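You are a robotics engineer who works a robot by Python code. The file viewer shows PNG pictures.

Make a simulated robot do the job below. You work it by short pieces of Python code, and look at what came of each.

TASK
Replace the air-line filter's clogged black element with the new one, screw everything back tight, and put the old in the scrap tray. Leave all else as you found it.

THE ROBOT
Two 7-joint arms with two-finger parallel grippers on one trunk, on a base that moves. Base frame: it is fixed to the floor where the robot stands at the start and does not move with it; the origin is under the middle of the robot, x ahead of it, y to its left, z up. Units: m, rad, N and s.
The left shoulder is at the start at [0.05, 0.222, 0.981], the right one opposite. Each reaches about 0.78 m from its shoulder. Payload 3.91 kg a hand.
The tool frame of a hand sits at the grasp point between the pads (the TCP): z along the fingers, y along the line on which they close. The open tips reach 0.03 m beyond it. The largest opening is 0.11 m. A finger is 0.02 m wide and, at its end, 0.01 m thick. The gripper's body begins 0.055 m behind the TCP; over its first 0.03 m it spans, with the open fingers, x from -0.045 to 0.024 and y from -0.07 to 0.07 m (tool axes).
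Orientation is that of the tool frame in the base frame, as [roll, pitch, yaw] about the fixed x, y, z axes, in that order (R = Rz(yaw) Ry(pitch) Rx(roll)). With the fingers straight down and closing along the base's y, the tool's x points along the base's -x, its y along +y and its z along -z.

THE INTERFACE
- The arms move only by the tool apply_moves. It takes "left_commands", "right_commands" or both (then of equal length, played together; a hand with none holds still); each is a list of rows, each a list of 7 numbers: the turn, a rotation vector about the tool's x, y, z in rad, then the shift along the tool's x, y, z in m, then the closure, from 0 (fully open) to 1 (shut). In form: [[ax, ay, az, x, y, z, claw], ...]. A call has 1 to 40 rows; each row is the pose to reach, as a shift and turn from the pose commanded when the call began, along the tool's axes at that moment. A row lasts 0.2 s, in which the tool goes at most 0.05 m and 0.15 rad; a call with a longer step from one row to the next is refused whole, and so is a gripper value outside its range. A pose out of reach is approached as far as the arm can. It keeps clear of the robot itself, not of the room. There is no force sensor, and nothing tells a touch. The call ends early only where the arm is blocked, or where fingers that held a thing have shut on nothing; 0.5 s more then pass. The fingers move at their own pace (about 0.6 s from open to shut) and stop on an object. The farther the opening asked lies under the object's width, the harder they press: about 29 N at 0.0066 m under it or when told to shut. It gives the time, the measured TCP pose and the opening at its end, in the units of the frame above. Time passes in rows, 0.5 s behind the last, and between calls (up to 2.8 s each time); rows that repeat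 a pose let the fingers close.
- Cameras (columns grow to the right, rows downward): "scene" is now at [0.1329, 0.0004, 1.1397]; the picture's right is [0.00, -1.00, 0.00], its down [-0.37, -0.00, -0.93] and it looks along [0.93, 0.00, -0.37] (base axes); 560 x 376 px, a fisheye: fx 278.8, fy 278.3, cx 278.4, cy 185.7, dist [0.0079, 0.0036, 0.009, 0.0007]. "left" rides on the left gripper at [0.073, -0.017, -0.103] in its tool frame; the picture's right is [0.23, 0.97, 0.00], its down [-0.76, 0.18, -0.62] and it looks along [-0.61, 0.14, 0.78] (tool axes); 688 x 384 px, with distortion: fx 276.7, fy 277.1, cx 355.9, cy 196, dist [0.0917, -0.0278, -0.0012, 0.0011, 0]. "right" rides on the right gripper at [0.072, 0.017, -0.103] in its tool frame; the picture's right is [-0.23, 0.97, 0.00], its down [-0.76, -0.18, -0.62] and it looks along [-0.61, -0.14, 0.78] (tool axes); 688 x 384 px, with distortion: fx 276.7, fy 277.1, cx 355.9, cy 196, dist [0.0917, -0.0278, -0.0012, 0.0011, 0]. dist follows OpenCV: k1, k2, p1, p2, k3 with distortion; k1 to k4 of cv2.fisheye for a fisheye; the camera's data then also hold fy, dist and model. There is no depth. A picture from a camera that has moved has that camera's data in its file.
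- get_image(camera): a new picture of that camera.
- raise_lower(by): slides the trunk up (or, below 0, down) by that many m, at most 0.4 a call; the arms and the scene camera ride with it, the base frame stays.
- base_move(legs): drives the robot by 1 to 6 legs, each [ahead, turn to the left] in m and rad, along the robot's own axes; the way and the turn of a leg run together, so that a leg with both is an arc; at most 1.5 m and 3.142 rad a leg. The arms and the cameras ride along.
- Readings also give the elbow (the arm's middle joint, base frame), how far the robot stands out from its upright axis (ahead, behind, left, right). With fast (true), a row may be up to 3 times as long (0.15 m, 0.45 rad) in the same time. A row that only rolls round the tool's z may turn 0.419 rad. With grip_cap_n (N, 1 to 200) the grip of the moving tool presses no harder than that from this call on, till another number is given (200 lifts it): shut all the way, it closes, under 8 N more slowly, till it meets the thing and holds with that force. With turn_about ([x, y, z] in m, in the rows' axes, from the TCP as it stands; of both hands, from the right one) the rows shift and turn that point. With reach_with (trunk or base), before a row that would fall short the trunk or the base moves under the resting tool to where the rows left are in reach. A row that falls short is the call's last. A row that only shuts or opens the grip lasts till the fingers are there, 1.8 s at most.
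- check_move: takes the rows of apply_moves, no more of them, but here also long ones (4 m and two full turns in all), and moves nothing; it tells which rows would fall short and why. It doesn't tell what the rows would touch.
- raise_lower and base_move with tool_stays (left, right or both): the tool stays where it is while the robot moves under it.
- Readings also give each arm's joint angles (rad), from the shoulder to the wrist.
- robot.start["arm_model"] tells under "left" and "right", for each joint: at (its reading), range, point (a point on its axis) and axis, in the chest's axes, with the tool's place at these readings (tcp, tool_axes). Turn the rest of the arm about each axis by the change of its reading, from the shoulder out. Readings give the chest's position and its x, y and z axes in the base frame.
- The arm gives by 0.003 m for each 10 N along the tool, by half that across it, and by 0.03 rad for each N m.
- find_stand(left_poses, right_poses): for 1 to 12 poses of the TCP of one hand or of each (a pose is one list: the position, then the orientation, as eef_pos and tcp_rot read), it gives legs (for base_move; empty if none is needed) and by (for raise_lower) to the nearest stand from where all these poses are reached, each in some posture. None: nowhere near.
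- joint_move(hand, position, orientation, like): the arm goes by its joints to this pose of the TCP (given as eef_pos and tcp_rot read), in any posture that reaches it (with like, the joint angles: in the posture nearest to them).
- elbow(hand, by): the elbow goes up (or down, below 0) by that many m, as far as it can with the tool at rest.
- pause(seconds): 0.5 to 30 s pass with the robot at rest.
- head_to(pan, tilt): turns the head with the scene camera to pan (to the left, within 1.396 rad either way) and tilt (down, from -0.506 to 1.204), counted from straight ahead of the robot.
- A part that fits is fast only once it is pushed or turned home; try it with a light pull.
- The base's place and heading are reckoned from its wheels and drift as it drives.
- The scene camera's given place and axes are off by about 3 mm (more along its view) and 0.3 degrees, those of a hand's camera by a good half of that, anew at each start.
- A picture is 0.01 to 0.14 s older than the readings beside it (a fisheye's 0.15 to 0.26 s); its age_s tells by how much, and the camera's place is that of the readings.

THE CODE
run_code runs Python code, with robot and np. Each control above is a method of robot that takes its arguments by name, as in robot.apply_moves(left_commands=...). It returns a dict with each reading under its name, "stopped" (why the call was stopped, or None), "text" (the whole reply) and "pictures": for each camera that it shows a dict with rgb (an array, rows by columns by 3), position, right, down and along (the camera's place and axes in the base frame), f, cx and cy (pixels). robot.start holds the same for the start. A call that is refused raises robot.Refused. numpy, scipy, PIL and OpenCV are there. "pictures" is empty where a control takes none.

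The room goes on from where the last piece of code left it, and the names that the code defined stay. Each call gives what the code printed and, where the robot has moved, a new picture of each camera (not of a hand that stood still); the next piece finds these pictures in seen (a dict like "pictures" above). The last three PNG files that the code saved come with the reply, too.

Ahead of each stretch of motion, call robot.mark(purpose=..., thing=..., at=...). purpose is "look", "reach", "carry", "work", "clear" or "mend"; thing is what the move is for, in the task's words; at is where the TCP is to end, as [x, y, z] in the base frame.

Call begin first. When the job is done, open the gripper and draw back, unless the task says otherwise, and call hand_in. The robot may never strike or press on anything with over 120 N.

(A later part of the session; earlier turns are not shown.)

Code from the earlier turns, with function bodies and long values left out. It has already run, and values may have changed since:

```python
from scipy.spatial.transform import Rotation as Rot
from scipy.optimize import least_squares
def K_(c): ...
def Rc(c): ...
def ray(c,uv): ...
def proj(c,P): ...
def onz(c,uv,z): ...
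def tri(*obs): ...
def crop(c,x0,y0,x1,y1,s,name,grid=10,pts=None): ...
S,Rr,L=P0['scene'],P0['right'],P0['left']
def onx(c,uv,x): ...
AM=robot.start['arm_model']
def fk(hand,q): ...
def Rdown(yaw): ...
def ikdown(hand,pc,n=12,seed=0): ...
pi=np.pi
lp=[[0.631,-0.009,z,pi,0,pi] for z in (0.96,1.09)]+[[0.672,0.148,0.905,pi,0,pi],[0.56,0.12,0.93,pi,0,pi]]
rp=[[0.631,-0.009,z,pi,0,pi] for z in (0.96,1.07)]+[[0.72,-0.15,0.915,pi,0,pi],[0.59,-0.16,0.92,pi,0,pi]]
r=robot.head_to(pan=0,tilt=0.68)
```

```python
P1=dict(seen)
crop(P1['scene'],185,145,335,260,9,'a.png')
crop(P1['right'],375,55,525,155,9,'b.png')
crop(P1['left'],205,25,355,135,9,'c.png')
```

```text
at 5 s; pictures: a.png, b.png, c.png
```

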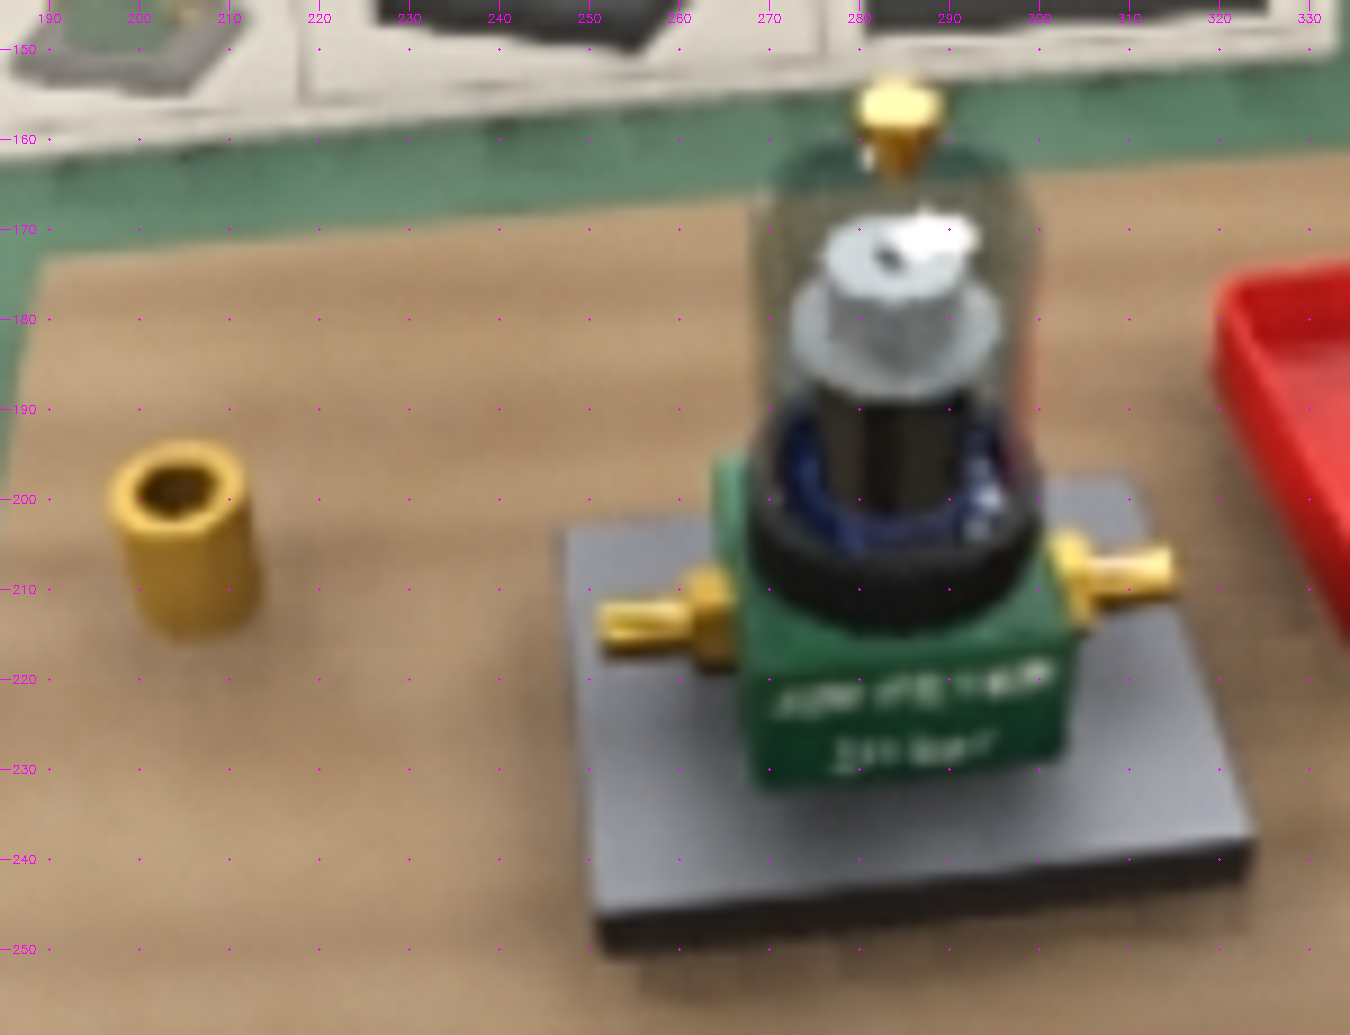

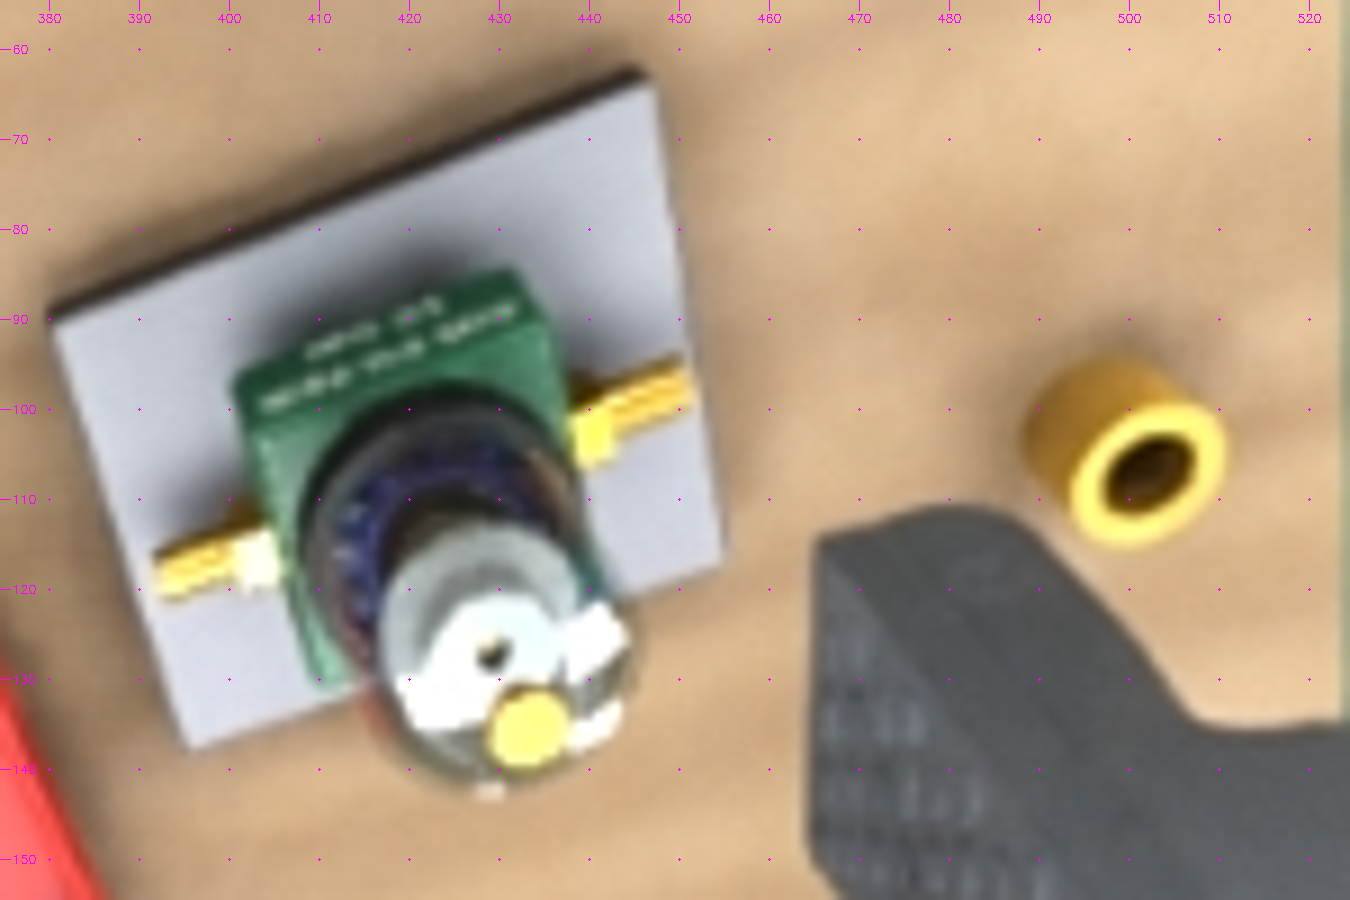

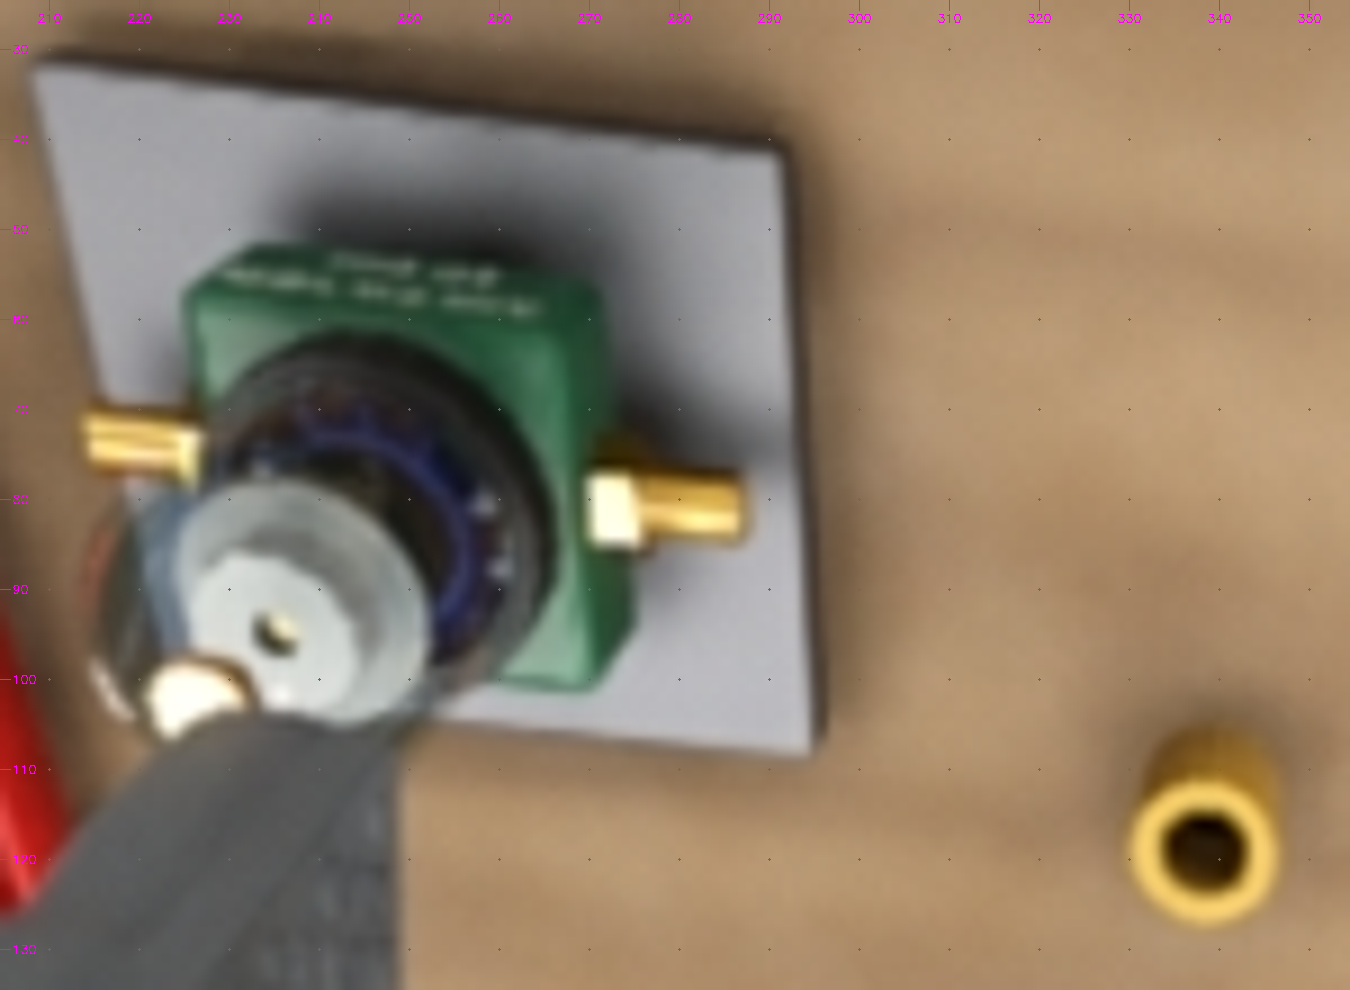

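```python
crop(P1['scene'],168,38,340,168,8,'d.png',grid=0)
```

```text
at 5 s; pictures: d.png
```

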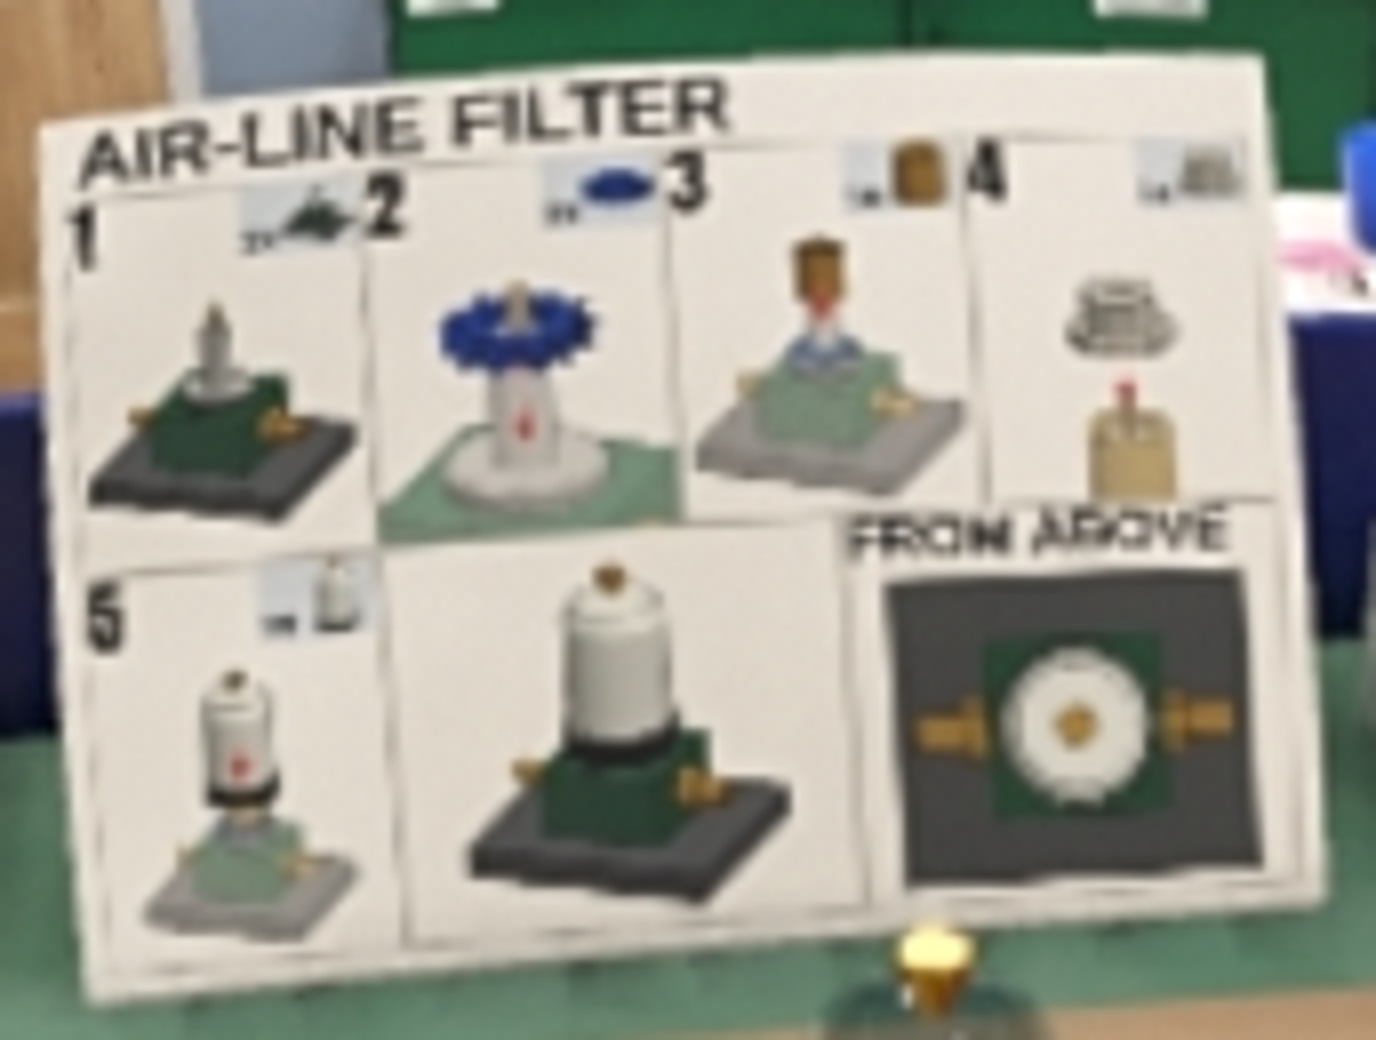

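```python
S2,R2,L2=P1['scene'],P1['right'],P1['left']
print('drain',tri((S2,(284.3,156)),(R2,(433.4,135.4)),(L2,(226.3,103))))
print('drain+S0',tri((S2,(284.3,156)),(R2,(433.4,135.4)),(L2,(226.3,103)),(S,(284.2,141))))
print('knob',tri((S2,(283.9,173)),(R2,(429.3,127.2)),(L2,(235.2,95)),(S,(283.9,158))))
print('new',tri((S2,(204.3,198.9)),(R2,(502.2,107.2)),(L2,(338.4,119.1)),(S,(211.7,193.8))))
print('new',tri((S2,(204.3,198.9)),(R2,(502.2,107.2)),(L2,(338.4,119.1))))
cs=[tri((S2,(250.5,246)),(R2,(447.2,64)),(L2,(291,42))),tri((S2,(323.7,237.5)),(R2,(380.3,91)),(L2,(208,32))),tri((S2,(247.3,203)),(R2,(455.3,117)),(L2,(294.7,108.3))),tri((S2,(310,197.5)),(R2,(395.6,138)))]
for c in cs: print(c)
print(np.mean([c[0] for c in cs],0))
```

```text
drain (array([ 0.6294, -0.0082,  1.0314]), [array([-0.2,  0.4]), array([ 0.3, -0.8]), array([-1.,  1.])])
drain+S0 (array([ 0.6298, -0.0081,  1.0308]), [array([-0.3,  0.6]), array([ 0.3, -0.8]), array([-0.7,  1.1]), array([ 0.1, -0.2])])
knob (array([ 0.6305, -0.0078,  0.9981]), [array([-0.3,  0.6]), array([ 0.5, -0.9]), array([-1.1,  1.2]), array([ 0.1, -0. ])])
new (array([0.6684, 0.1449, 0.9087]), [array([-0.2,  0.2]), array([ 0.4, -0.9]), array([-0.7,  1. ]), array([0.1, 0. ])])
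new (array([0.6686, 0.1449, 0.9084]), [array([-0.2,  0.3]), array([ 0.4, -0.9]), array([-0.7,  1. ])])
(array([0.5686, 0.0477, 0.8919]), [array([-0.1,  0.1]), array([ 0.2, -1.3]), array([-0.6,  1.4])])
(array([ 0.5871, -0.0785,  0.8914]), [array([-0.1,  0.3]), array([ 0.2, -0.8]), array([-0.6,  1. ])])
(array([0.674 , 0.0621, 0.8934]), [array([-0.4,  0.3]), array([ 0.2, -0.9]), array([-0.8,  1. ])])
(array([ 0.6952, -0.0634,  0.89  ]), [array([-0., -0.]), array([-0., -0.])])
[ 0.6312 -0.008   0.8917]
at 5 s; pictures: none, as the robot has not moved
```

```python
last=r
def meas(hand,r=None):
    r=r or last
    return np.array(r[hand+'_eef_pos'],float),Rot.from_euler('xyz',r[hand+'_tcp_rot']).as_matrix()
cmd={}
for h in ('left','right'):
    p_,R_=meas(h); cmd[h]=dict(p=p_,R=Rdown(pi),yaw=pi,w=0.11)
LOG=[]
def claw(w): return float(np.clip(1-w/0.11,0,1))
def rows_of(hand,seq):
    c=cmd[hand]; out=[]
    for p,yaw,w in seq:
        rv=Rot.from_matrix(c['R'].T@Rdown(yaw)).as_rotvec()
        if np.hypot(rv[0],rv[1])<1e-6: rv=np.array([0,0,-(yaw-c['yaw'])])
        out.append([float(x) for x in np.r_[rv,c['R'].T@(np.array(p)-c['p']),claw(w)]])
    return out
def ease(n,k=0.6):
    t=np.arange(1,n+1)/n; return (1-k)*t+k*(0.5-0.5*np.cos(pi*t))
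def line(a,b,n,k=0.6):
    return [(np.array(a[0])+(np.array(b[0])-np.array(a[0]))*s,a[1]+(b[1]-a[1])*s,a[2]+(b[2]-a[2])*s) for s in ease(n,k)]
def bez(a,ctrl,b,n,k=0.6):
    from math import comb
    P=np.array([a[0]]+list(ctrl)+[b[0]],float); m=len(P)-1
    T=np.linspace(0,1,400); C=sum(comb(m,i)*(T**i*(1-T)**(m-i))[:,None]*P[i] for i in range(m+1))
    d=np.r_[0,np.cumsum(np.linalg.norm(np.diff(C,axis=0),axis=1))]; d/=d[-1]
    return [(np.array([np.interp(s,d,C[:,j]) for j in range(3)]),a[1]+(b[1]-a[1])*s,a[2]+(b[2]-a[2])*s) for s in ease(n,k)]
def cur(hand): c=cmd[hand]; return (c['p'].copy(),c['yaw'],c['w'])
def report(hand):
    p,R=meas(hand); c=cmd[hand]
    print(hand,'pos',p,'err mm',np.round((p-c['p'])*1e3,1),'rot err',Rot.from_matrix(R@c['R'].T).as_rotvec(),'yaw %.3f'%c['yaw'],'w',last[hand+'_grip_width'],'q',last[hand+'_joint angles'])
def run(left=None,right=None,check=False,**kw):
    global last
    seqs={h:list(s) for h,s in (('left',left),('right',right)) if s}
    n=max(len(s) for s in seqs.values())
    for s in seqs.values(): s+= [s[-1]]*(n-len(s))
    a={h+'_commands':rows_of(h,s) for h,s in seqs.items()}
    if check:
        print(robot.check_move(**a)['text']); return
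    r=robot.apply_moves(**a,**kw); last=r
    for h,s in seqs.items():
        p,yaw,w=s[-1]; cmd[h]=dict(p=np.array(p,float),R=Rdown(yaw),yaw=yaw,w=w)
    if r['stopped']: print('STOPPED',r['stopped']); print(r['text'])
    for h in seqs: report(h)
    LOG.append(r)
    return r
AX=np.array([0.6305,-0.008])
tgt=np.r_[AX,1.075]
seq=bez(cur('left'),[np.r_[AX+[0,0.03],1.17]],(tgt,pi-0.6,0.08),10)
run(left=seq,check=True)
robot.mark(purpose='reach',thing="filter's bowl",at=[0.6305,-0.008,0.988])
r=run(left=seq); print(r['text'])
```

```text
every row is in reach
left pos [ 0.6314 -0.0082  1.0753] err mm [ 0.9 -0.2  0.3] rot err [0.0036 0.0024 0.0014] yaw 2.542 w 0.0798 q [2.07, 0.077, -1.894, 1.183, -1.007, 1.527, -2.731]
time: 7.7
left_eef_pos: [0.6314, -0.0082, 1.0753]
left_tcp_rot: [3.14, -0.004, 2.543]
left_grip_width: 0.0798
left_joint angles: [2.07, 0.077, -1.894, 1.183, -1.007, 1.527, -2.731]
left_elbow: [0.4644, 0.2264, 1.2708]
right_eef_pos: [0.4751, -0.1029, 1.3467]
right_tcp_rot: [-3.141, 0.001, 3.141]
right_grip_width: 0.1098
right_joint angles: [2.77, 0.311, -1.969, 1.208, -0.515, 2.014, -2.234]
right_elbow: [0.3123, -0.297, 1.3968]
left joints allow a turn about the tool's z of: [0.349, -6.109]
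trunk travel left (down, up): [-0.373, 0.109]
robot x, y, heading: [0.1475, 0.0013, -0.003]
stands out: [0.534, 0.293, 0.295, 0.369]
chest position: [0.149, -0.0002, 1.1314]
chest axes: [[1.0, 0.0007, 0.0], [-0.0007, 1.0, 0.0], [0.0, 0.0, 1.0]]
head pan, tilt: [0.0, 0.682]
at 8 s; pictures: scene, left
```

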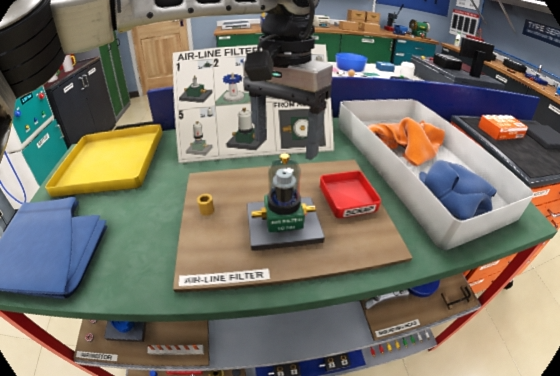

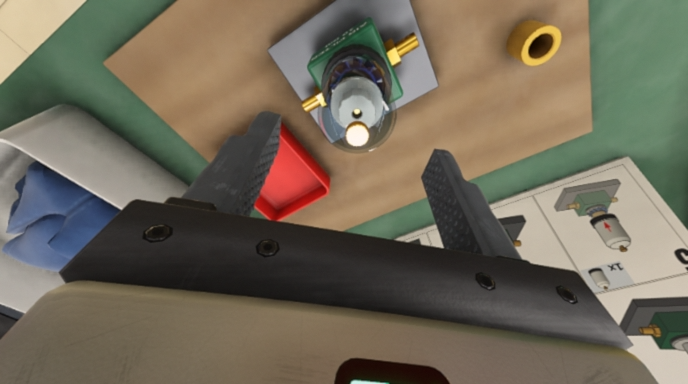

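```python
L3=seen['left'];S3=seen['scene']
def circ(c,z,r,n=48):
    t=np.linspace(0,2*pi,n,endpoint=False); return np.c_[c[0]+r*np.cos(t),c[1]+r*np.sin(t),np.full(n,z)]
crop(L3,290,10,430,165,8,'a.png',pts=np.r_[circ(AX,1.031,.0072),circ(AX,.998,.012),circ(AX,.9836,.0187),[np.r_[AX,.998]]])
crop(L3,480,140,688,384,5,'b.png',grid=0)
crop(S3,235,70,345,240,7,'c.png')
print(L3['position'],L3['along'])
```

```text
[0.5616 0.0196 1.1775] [ 0.5809 -0.225  -0.7823]
at 8 s; pictures: a.png, b.png, c.png
```

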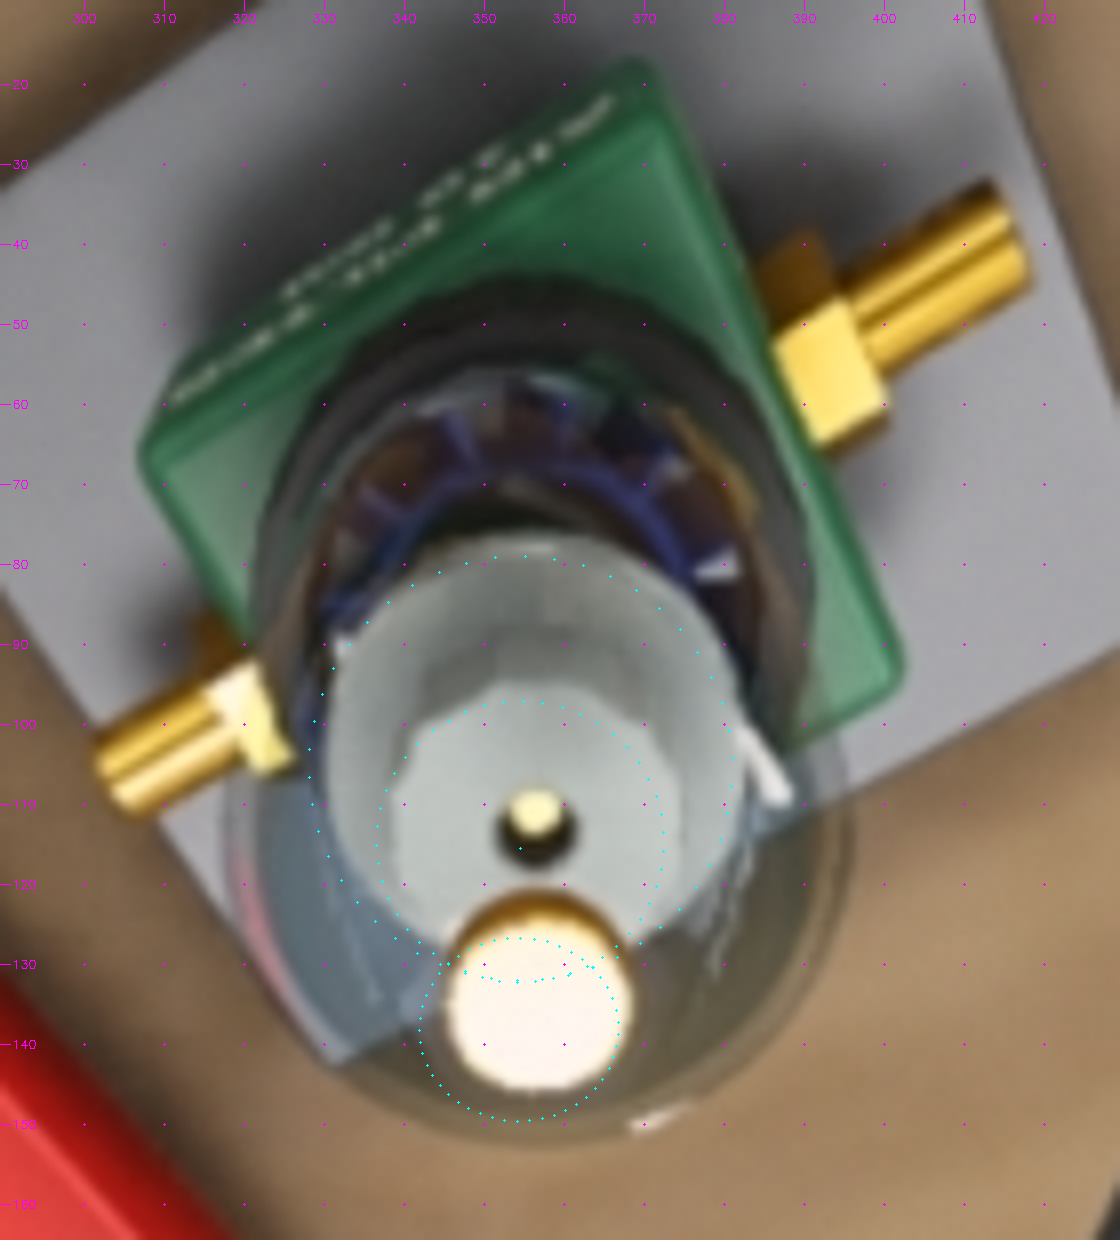

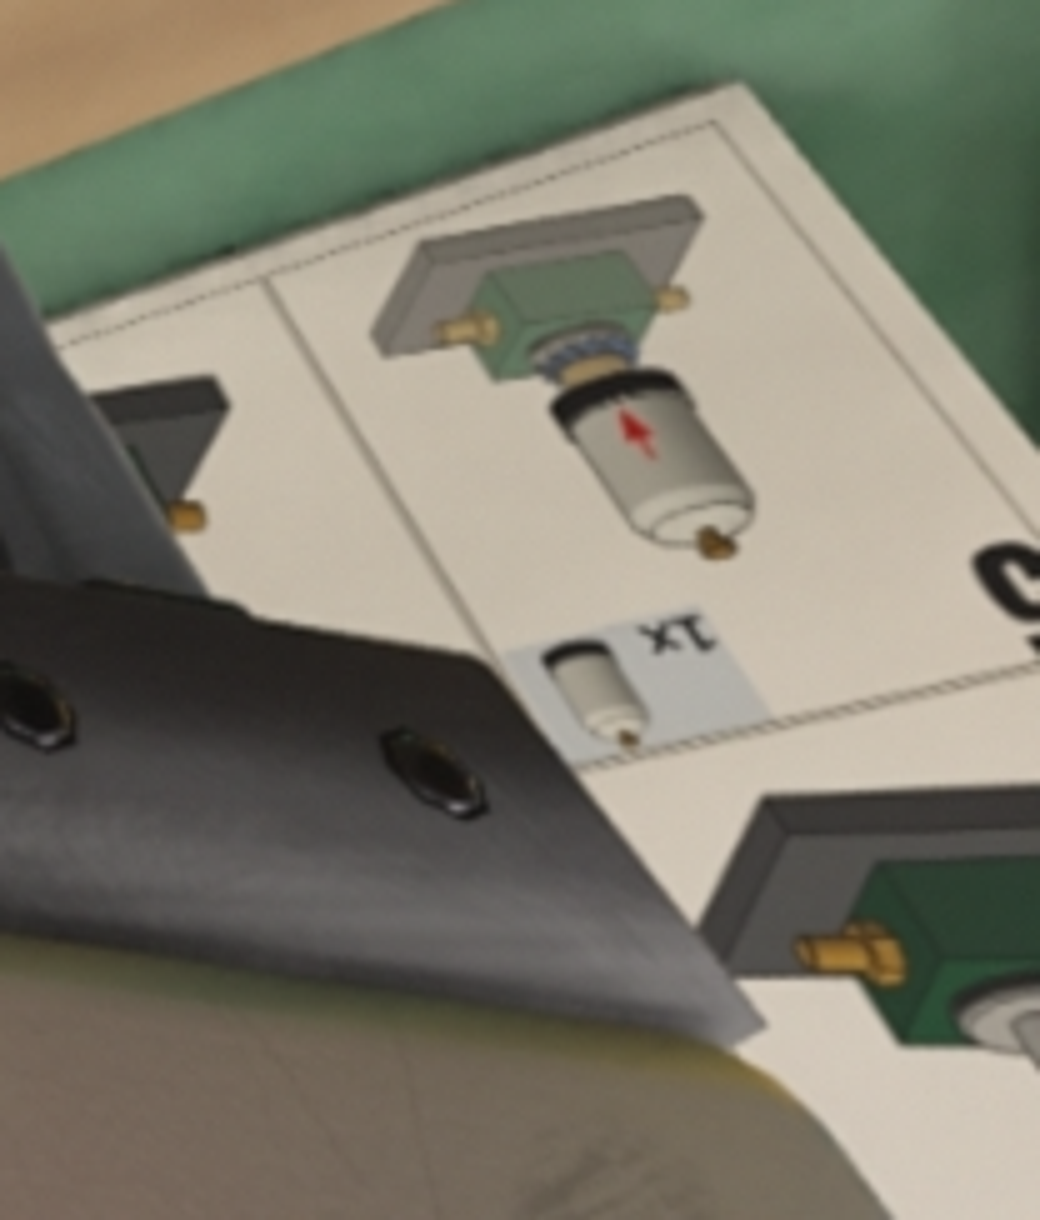

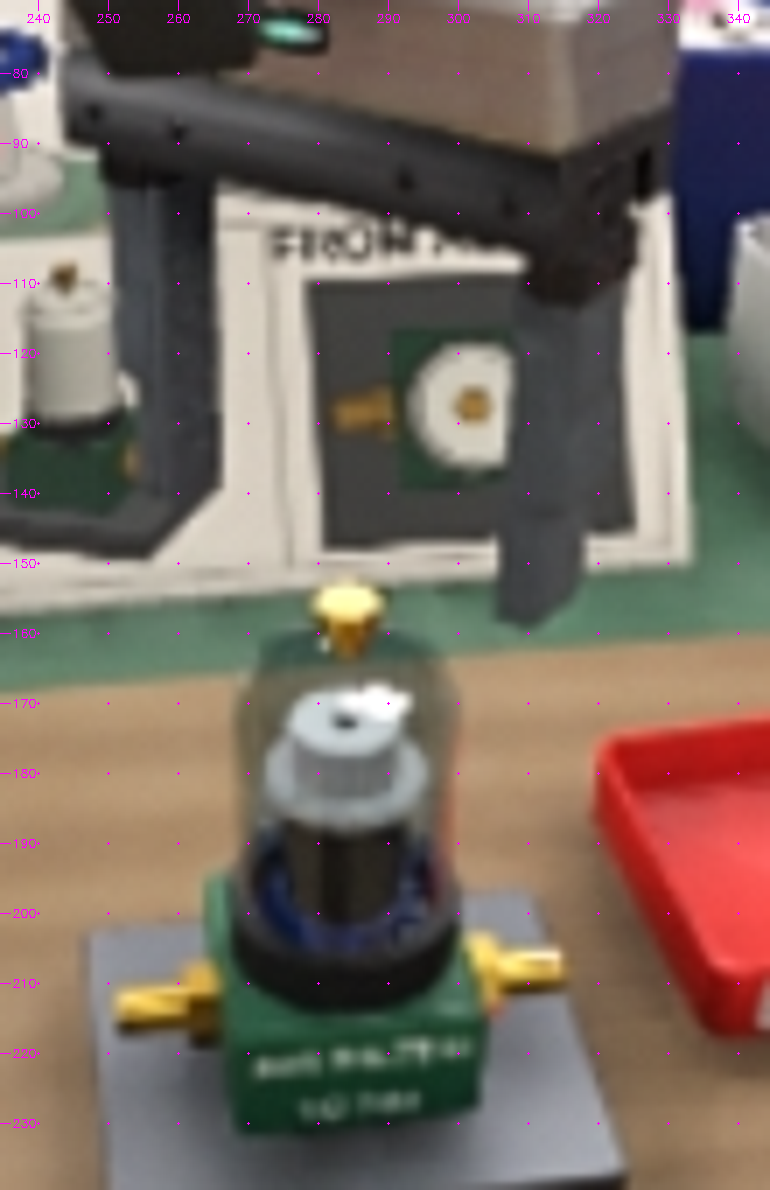

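```python
OBS=[]  # (camname, cam, point, uv, before_drive)
def add(name,c,d,pre=False):
    for k,uv in d.items(): OBS.append((name,c,k,np.array(uv,float),pre))
add('scene',S,dict(bFL=(175.5,256.7),bFR=(407.3,236),pFL=(253,224.5),pFR=(321.7,219.7),drain=(284.2,141),knob=(283.9,158),new=(211.7,193.8),pBL=(250.3,199.3)),True)
add('right',Rr,dict(bFL=(554.3,109.5),bFR=(312,189),pFL=(470,175.5),pFR=(399.3,196)),True)
add('left',L,dict(bFL=(356.5,132.5),bFR=(44,104),pFL=(267.3,169.3)),True)
add('scene',S2,dict(drain=(284.3,156),knob=(283.9,173),new=(204.3,198.9),pFL=(250.5,246),pFR=(323.7,237.5),pBL=(247.3,203),pBR=(310,197.5)))
add('right',R2,dict(drain=(433.4,135.4),knob=(429.3,127.2),new=(502.2,107.2),pFL=(447.2,64),pFR=(380.3,91),pBL=(455.3,117),pBR=(395.6,138)))
add('left',L2,dict(drain=(226.3,103),knob=(235.2,95),new=(338.4,119.1),pFL=(291,42),pFR=(208,32),pBL=(294.7,108.3)))
crop(L3,490,0,610,140,8,'a.png')
crop(L3,260,20,450,155,7,'b.png')
```

```text
at 8 s; pictures: a.png, b.png
```

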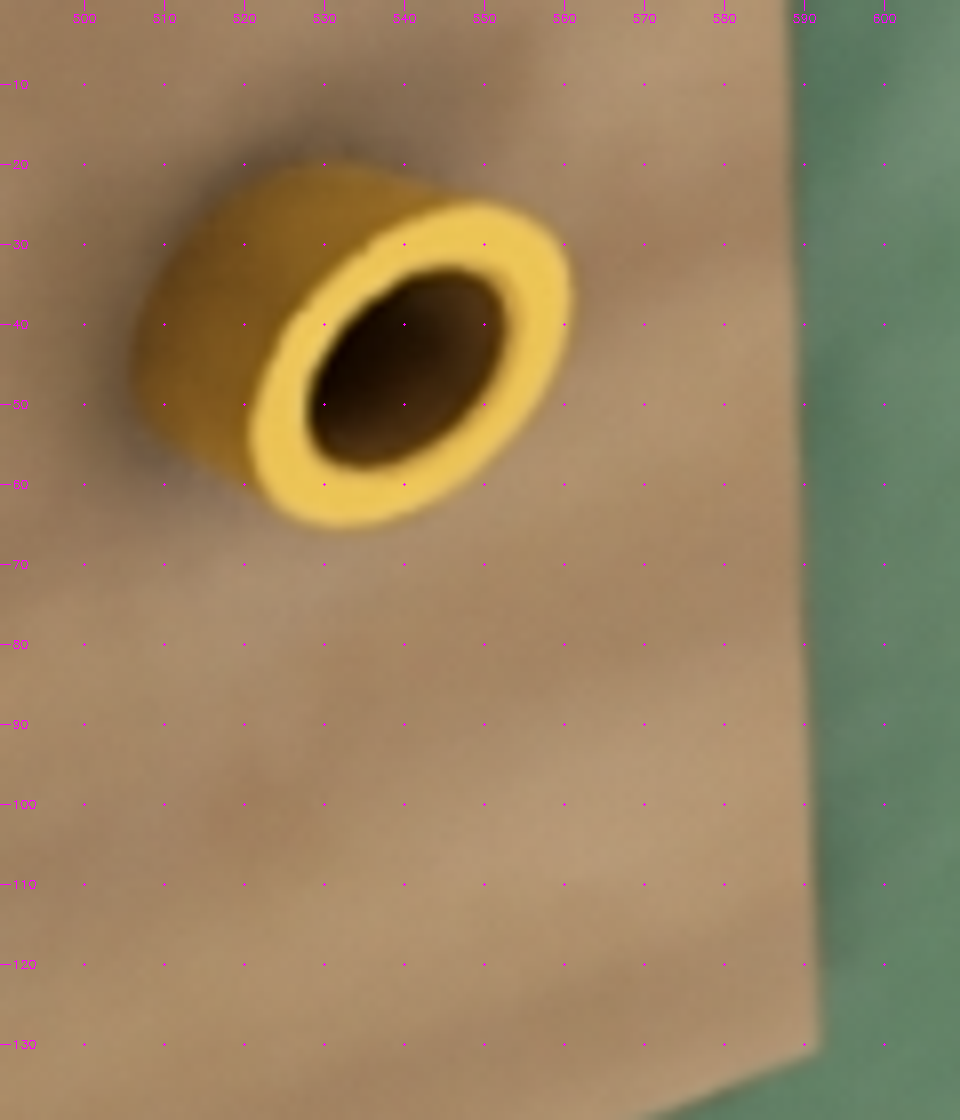

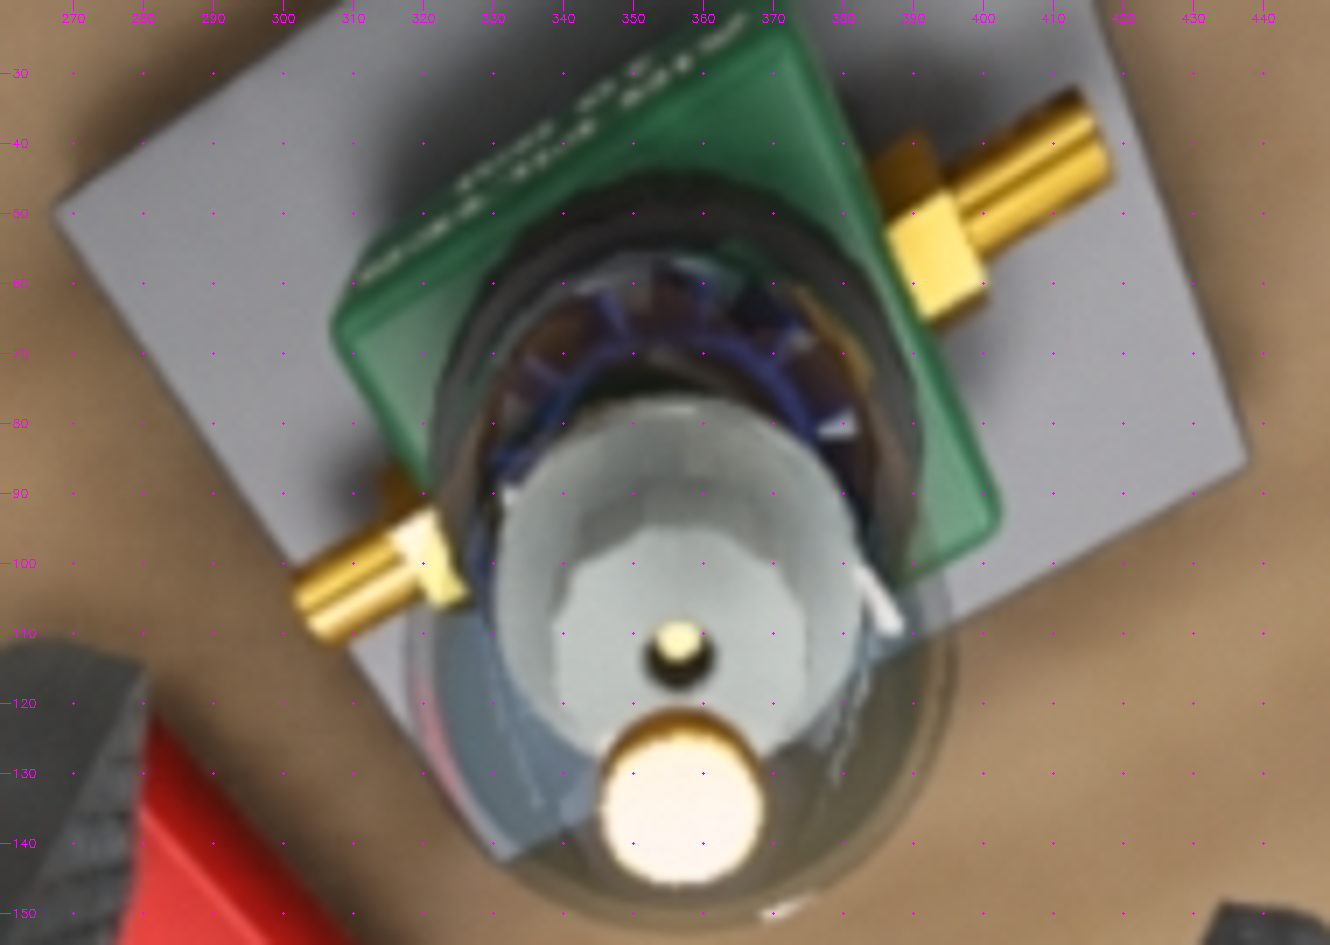

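```python
add('left',L3,dict(drain=(356.9,135.0),knob=(356.6,113.2),new=(540.5,45.4),pFR=(267,50),pBL=(438.2,85.8),pBR=(331.3,142.7)))
def corr(c,e):
    R=Rc(c); d=dict(c); d['position']=np.array(c['position'])+e[:3]@R
    R2_=Rot.from_rotvec(e[3:]).as_matrix()@R
    d['right'],d['down'],d['along']=R2_
    return d
CE={k:np.zeros(6) for k in ('scene','left','right')}
PT={}
ONAX=['drain','knob','stud']
def bundle(verbose=True):
    global AXB
    names=sorted({o[2] for o in OBS})
    x0=np.concatenate([np.zeros(18+3)]+[tri(*[(o[1],o[3]) for o in OBS if o[2]==n])[0] for n in names])
    ci={'scene':0,'left':6,'right':12}
    def f(x):
        P={n:x[21+3*i:24+3*i] for i,n in enumerate(names)}; res=[]
        for cn,c,n,uv,pre in OBS:
            X=P[n]
            if pre: X=Rot.from_rotvec([0,0,x[20]]).apply(X)+[x[18],x[19],0]
            dist=np.linalg.norm(X-c['position'])
            res.append((proj(corr(c,x[ci[cn]:ci[cn]+6]),X)[0]-uv)/np.hypot(0.35,277*0.0002/dist))
        res+= [x[0:3]/[.002,.002,.004],x[3:6]/.004,x[6:9]/.0013,x[9:12]/.0025,x[12:15]/.0013,x[15:18]/.0025,x[18:21]/[.002,.002,.003]]
        on=[n for n in ONAX if n in P]
        for n in on[1:]: res.append((P[n]-P[on[0]])[:2]/.0002)
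        pl=np.array([P[k] for k in ('pFL','pFR','pBL','pBR')]); res.append((pl[:,2]-pl[:,2].mean())/.0002); res.append((pl.mean(0)-P['knob'])[:2]/.0005)
        return np.concatenate(res)
    s=least_squares(f,x0,x_scale=1e-3,loss='soft_l1',f_scale=2); sd=np.sqrt(np.diag(np.linalg.inv(s.jac.T@s.jac)))
    for k in ci: CE[k]=s.x[ci[k]:ci[k]+6]
    for i,n in enumerate(names):
        PT[n]=s.x[21+3*i:24+3*i]
        if verbose: print(n,PT[n],sd[21+3*i:24+3*i])
    print(CE,s.x[18:21],'rms',np.sqrt(np.mean(s.fun**2)))
bundle()
```

```text
bFL [0.4864 0.1706 0.8693] [0.0015 0.0012 0.0018]
bFR [ 0.5461 -0.2419  0.8715] [0.0015 0.0016 0.0022]
drain [ 0.6317 -0.0085  1.0278] [0.001  0.0008 0.0014]
knob [ 0.6318 -0.0085  0.9953] [0.001  0.0008 0.0015]
new [0.6705 0.1454 0.9041] [0.0012 0.0011 0.0017]
pBL [0.6766 0.0622 0.8883] [0.0012 0.0009 0.0017]
pBR [ 0.6943 -0.0638  0.8883] [0.0012 0.0009 0.0017]
pFL [0.5693 0.0472 0.8882] [0.0009 0.0008 0.0017]
pFR [ 0.5878 -0.0799  0.8883] [0.0009 0.0008 0.0017]
{'scene': array([ 0.0002,  0.0015, -0.0005,  0.0019, -0.0003,  0.0026]), 'left': array([-0.0014,  0.0016, -0.0003,  0.0013, -0.    , -0.0006]), 'right': array([ 0.    , -0.0006, -0.0009, -0.0003, -0.    ,  0.0045])} [0.0006 0.0003 0.0003] rms 0.660148006986327
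at 8 s; pictures: none, as the robot has not moved
```

```python
a=cur('left'); b=(np.array([0.6307,-0.0082,0.985]),a[1]-0.15,0.072)
seq=line(a,b,6)+[(b[0],b[1],0.0)]
r=run(left=seq); print(r['text'])
```

```text
left pos [ 0.632  -0.0059  0.985 ] err mm [1.3 2.3 0. ] rot err [0.0039 0.0019 0.0054] yaw 2.392 w 0.0522 q [1.93, 0.093, -1.962, 1.288, -1.119, 1.358, -2.812]
time: 9.9
left_eef_pos: [0.632, -0.0059, 0.985]
left_tcp_rot: [3.14, -0.004, 2.397]
left_grip_width: 0.0522
left_joint angles: [1.93, 0.093, -1.962, 1.288, -1.119, 1.358, -2.812]
left_elbow: [0.4792, 0.2302, 1.2269]
right_eef_pos: [0.4754, -0.1026, 1.3466]
right_tcp_rot: [-3.141, 0.001, 3.141]
right_grip_width: 0.1098
right_joint angles: [2.77, 0.312, -1.969, 1.213, -0.515, 2.011, -2.232]
right_elbow: [0.3106, -0.2982, 1.3979]
left joints allow a turn about the tool's z of: [0.175, -6.109]
trunk travel left (down, up): [-0.373, 0.109]
robot x, y, heading: [0.1475, 0.0013, -0.003]
stands out: [0.538, 0.293, 0.3, 0.369]
chest position: [0.1489, 0.0009, 1.1317]
chest axes: [[1.0, 0.0007, -0.0003], [-0.0007, 1.0, -0.0003], [0.0003, 0.0003, 1.0]]
head pan, tilt: [0.0, 0.682]
at 10 s; pictures: scene, left
```

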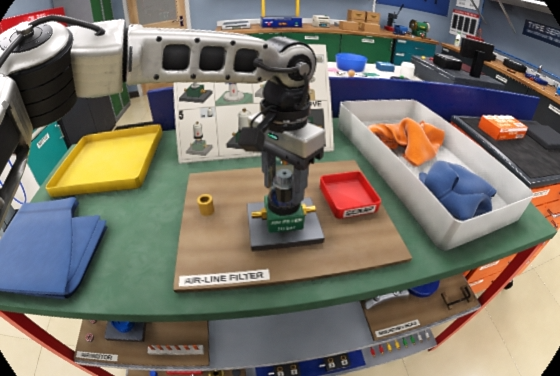

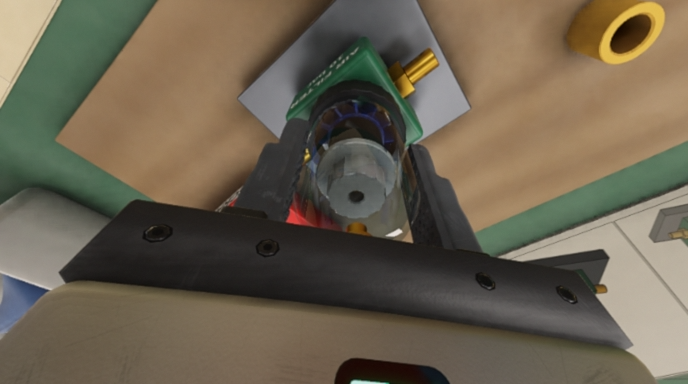

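```python
L4=seen['left'];S4=seen['scene']
c=corr(L4,CE['left']); p,R=meas('left')
crop(c,280,70,440,245,7,'a.png',pts=np.r_[circ(p,.9953,.012),circ(p,.9953,.003,12),circ(p,.945,.028)])
crop(S4,235,130,345,255,9,'b.png')
def tcp_from_cam(c,hand):
    R0={'left':(L,robot.start),'right':(Rr,robot.start)}[hand]
    p0,Rt0=meas(hand,robot.start); c0=R0[0]
    Rrel=Rc(c0)@Rt0; trel=Rt0.T@(np.array(c0['position'])-p0)
    Rt=Rc(c).T@Rrel
    return np.array(c['position'])-Rt@trel,Rt
print(tcp_from_cam(L3,'left')[0],tcp_from_cam(L4,'left')[0])
for r_ in LOG: print(fk('left',r_['left_joint angles'])[0]+[0.1485,-0.0003,1.1314], r_['left_eef_pos'])
print(S2['position'],S3['position'],S4['position'])
```

```text
[ 0.6319 -0.0087  1.0734] [ 0.6329 -0.0072  0.984 ]
[ 0.6307 -0.0089  1.0762] [0.6314, -0.0082, 1.0753]
[ 0.6308 -0.0081  0.9853] [0.632, -0.0059, 0.985]
[0.2745 0.0001 1.2622] [0.2744 0.0001 1.2614] [0.2748 0.0004 1.2624]
at 10 s; pictures: a.png, b.png
```

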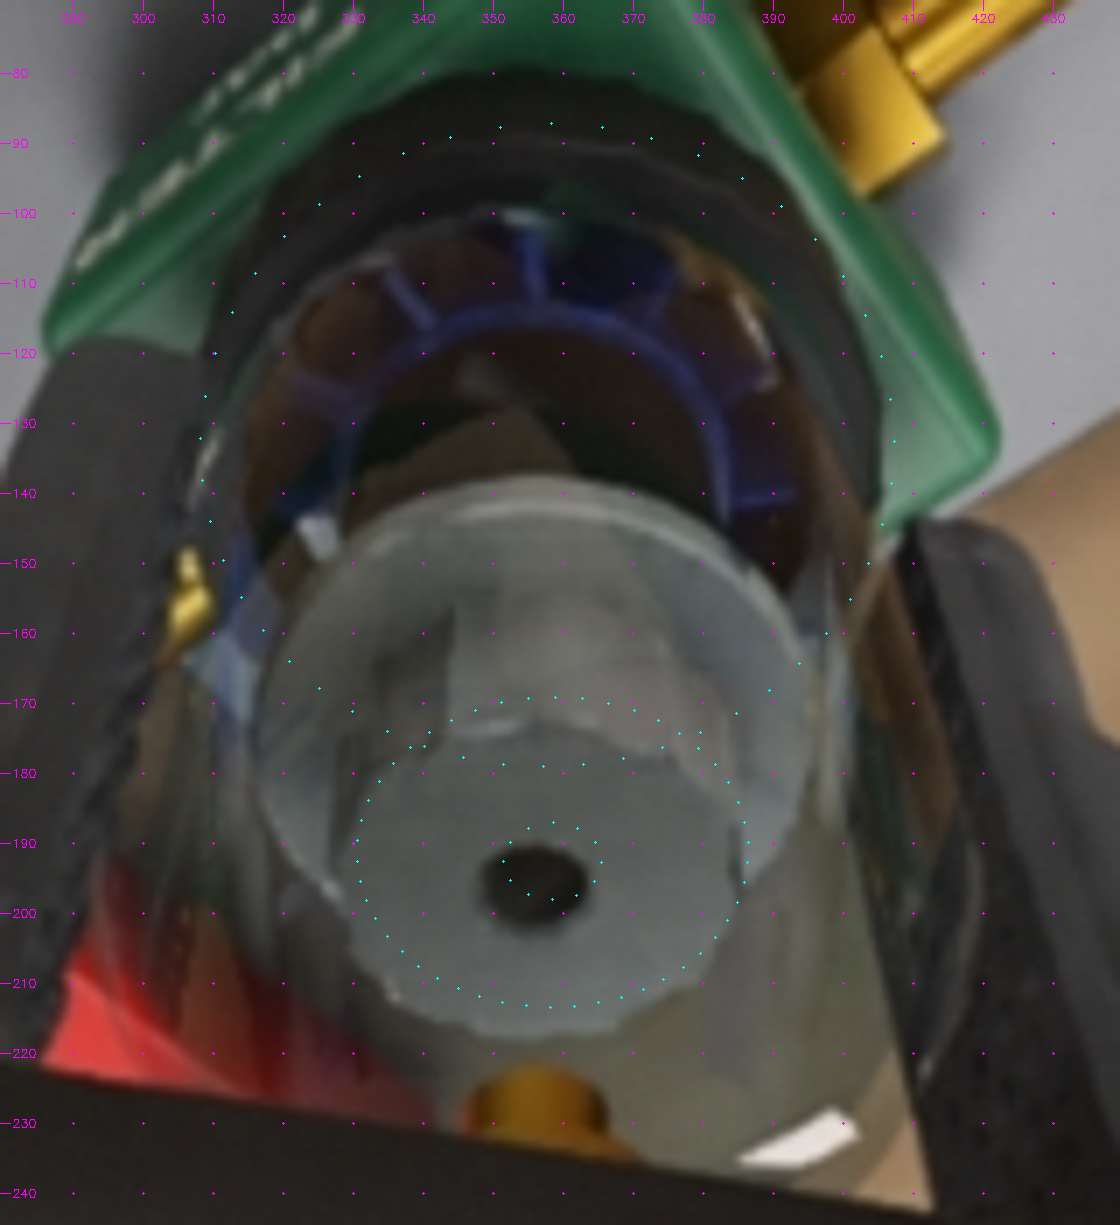

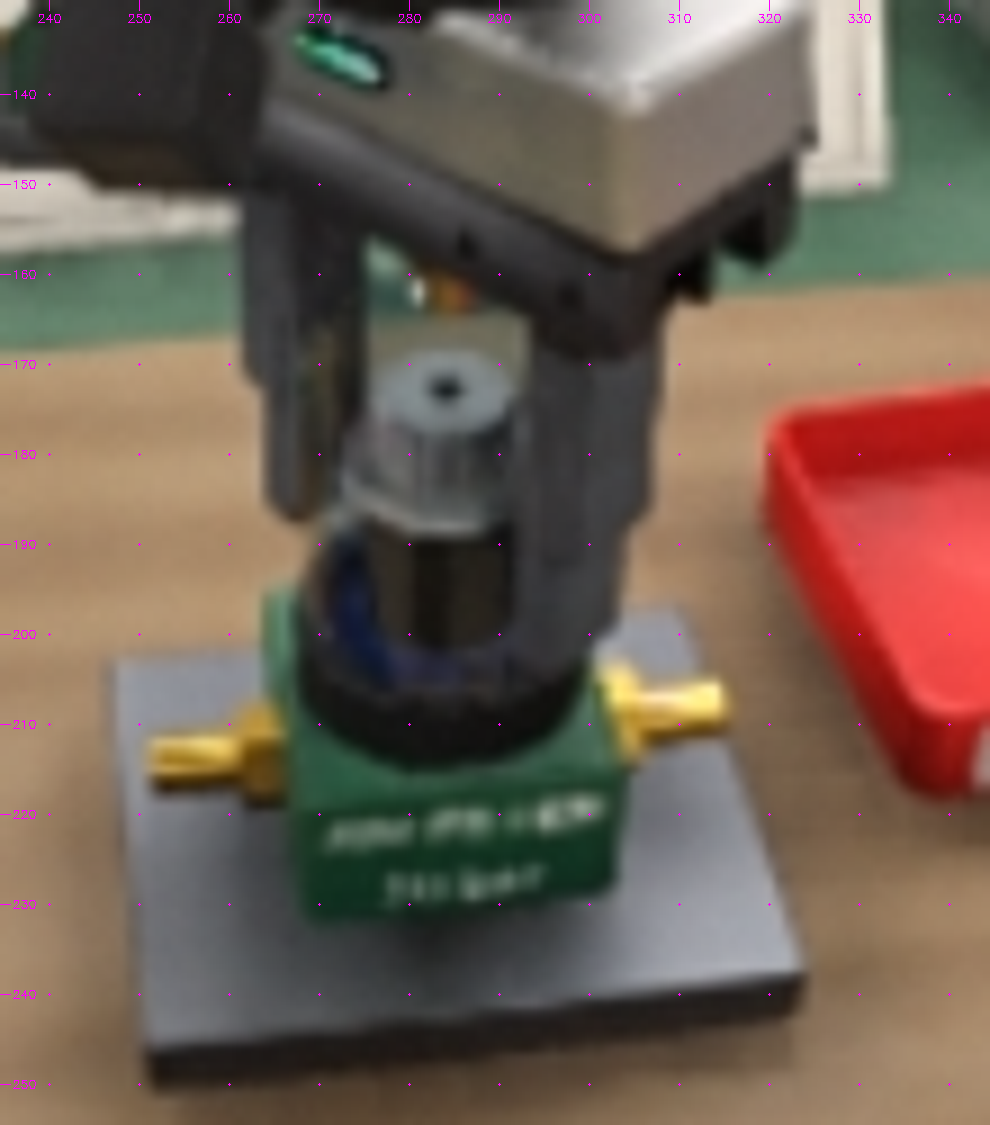

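```python
robot.mark(purpose='work',thing="filter's bowl",at=[0.631,-0.008,0.985])
a=cur('left'); Y0_bowl=a[1]
r=run(left=line(a,(a[0],a[1]+0.4,0),3,k=0.3))
L5=seen['left'];S5=seen['scene']
crop(S5,235,130,345,255,9,'b.png')
crop(L5,280,70,440,245,7,'a.png')
```

```text
left pos [ 0.6317 -0.0062  0.9852] err mm [1.  2.  0.2] rot err [ 0.0014  0.0027 -0.0036] yaw 2.792 w 0.0522 q [1.95, 0.086, -1.991, 1.29, -1.089, 1.339, -2.433]
at 11 s; pictures: scene, left, b.png, a.png
```

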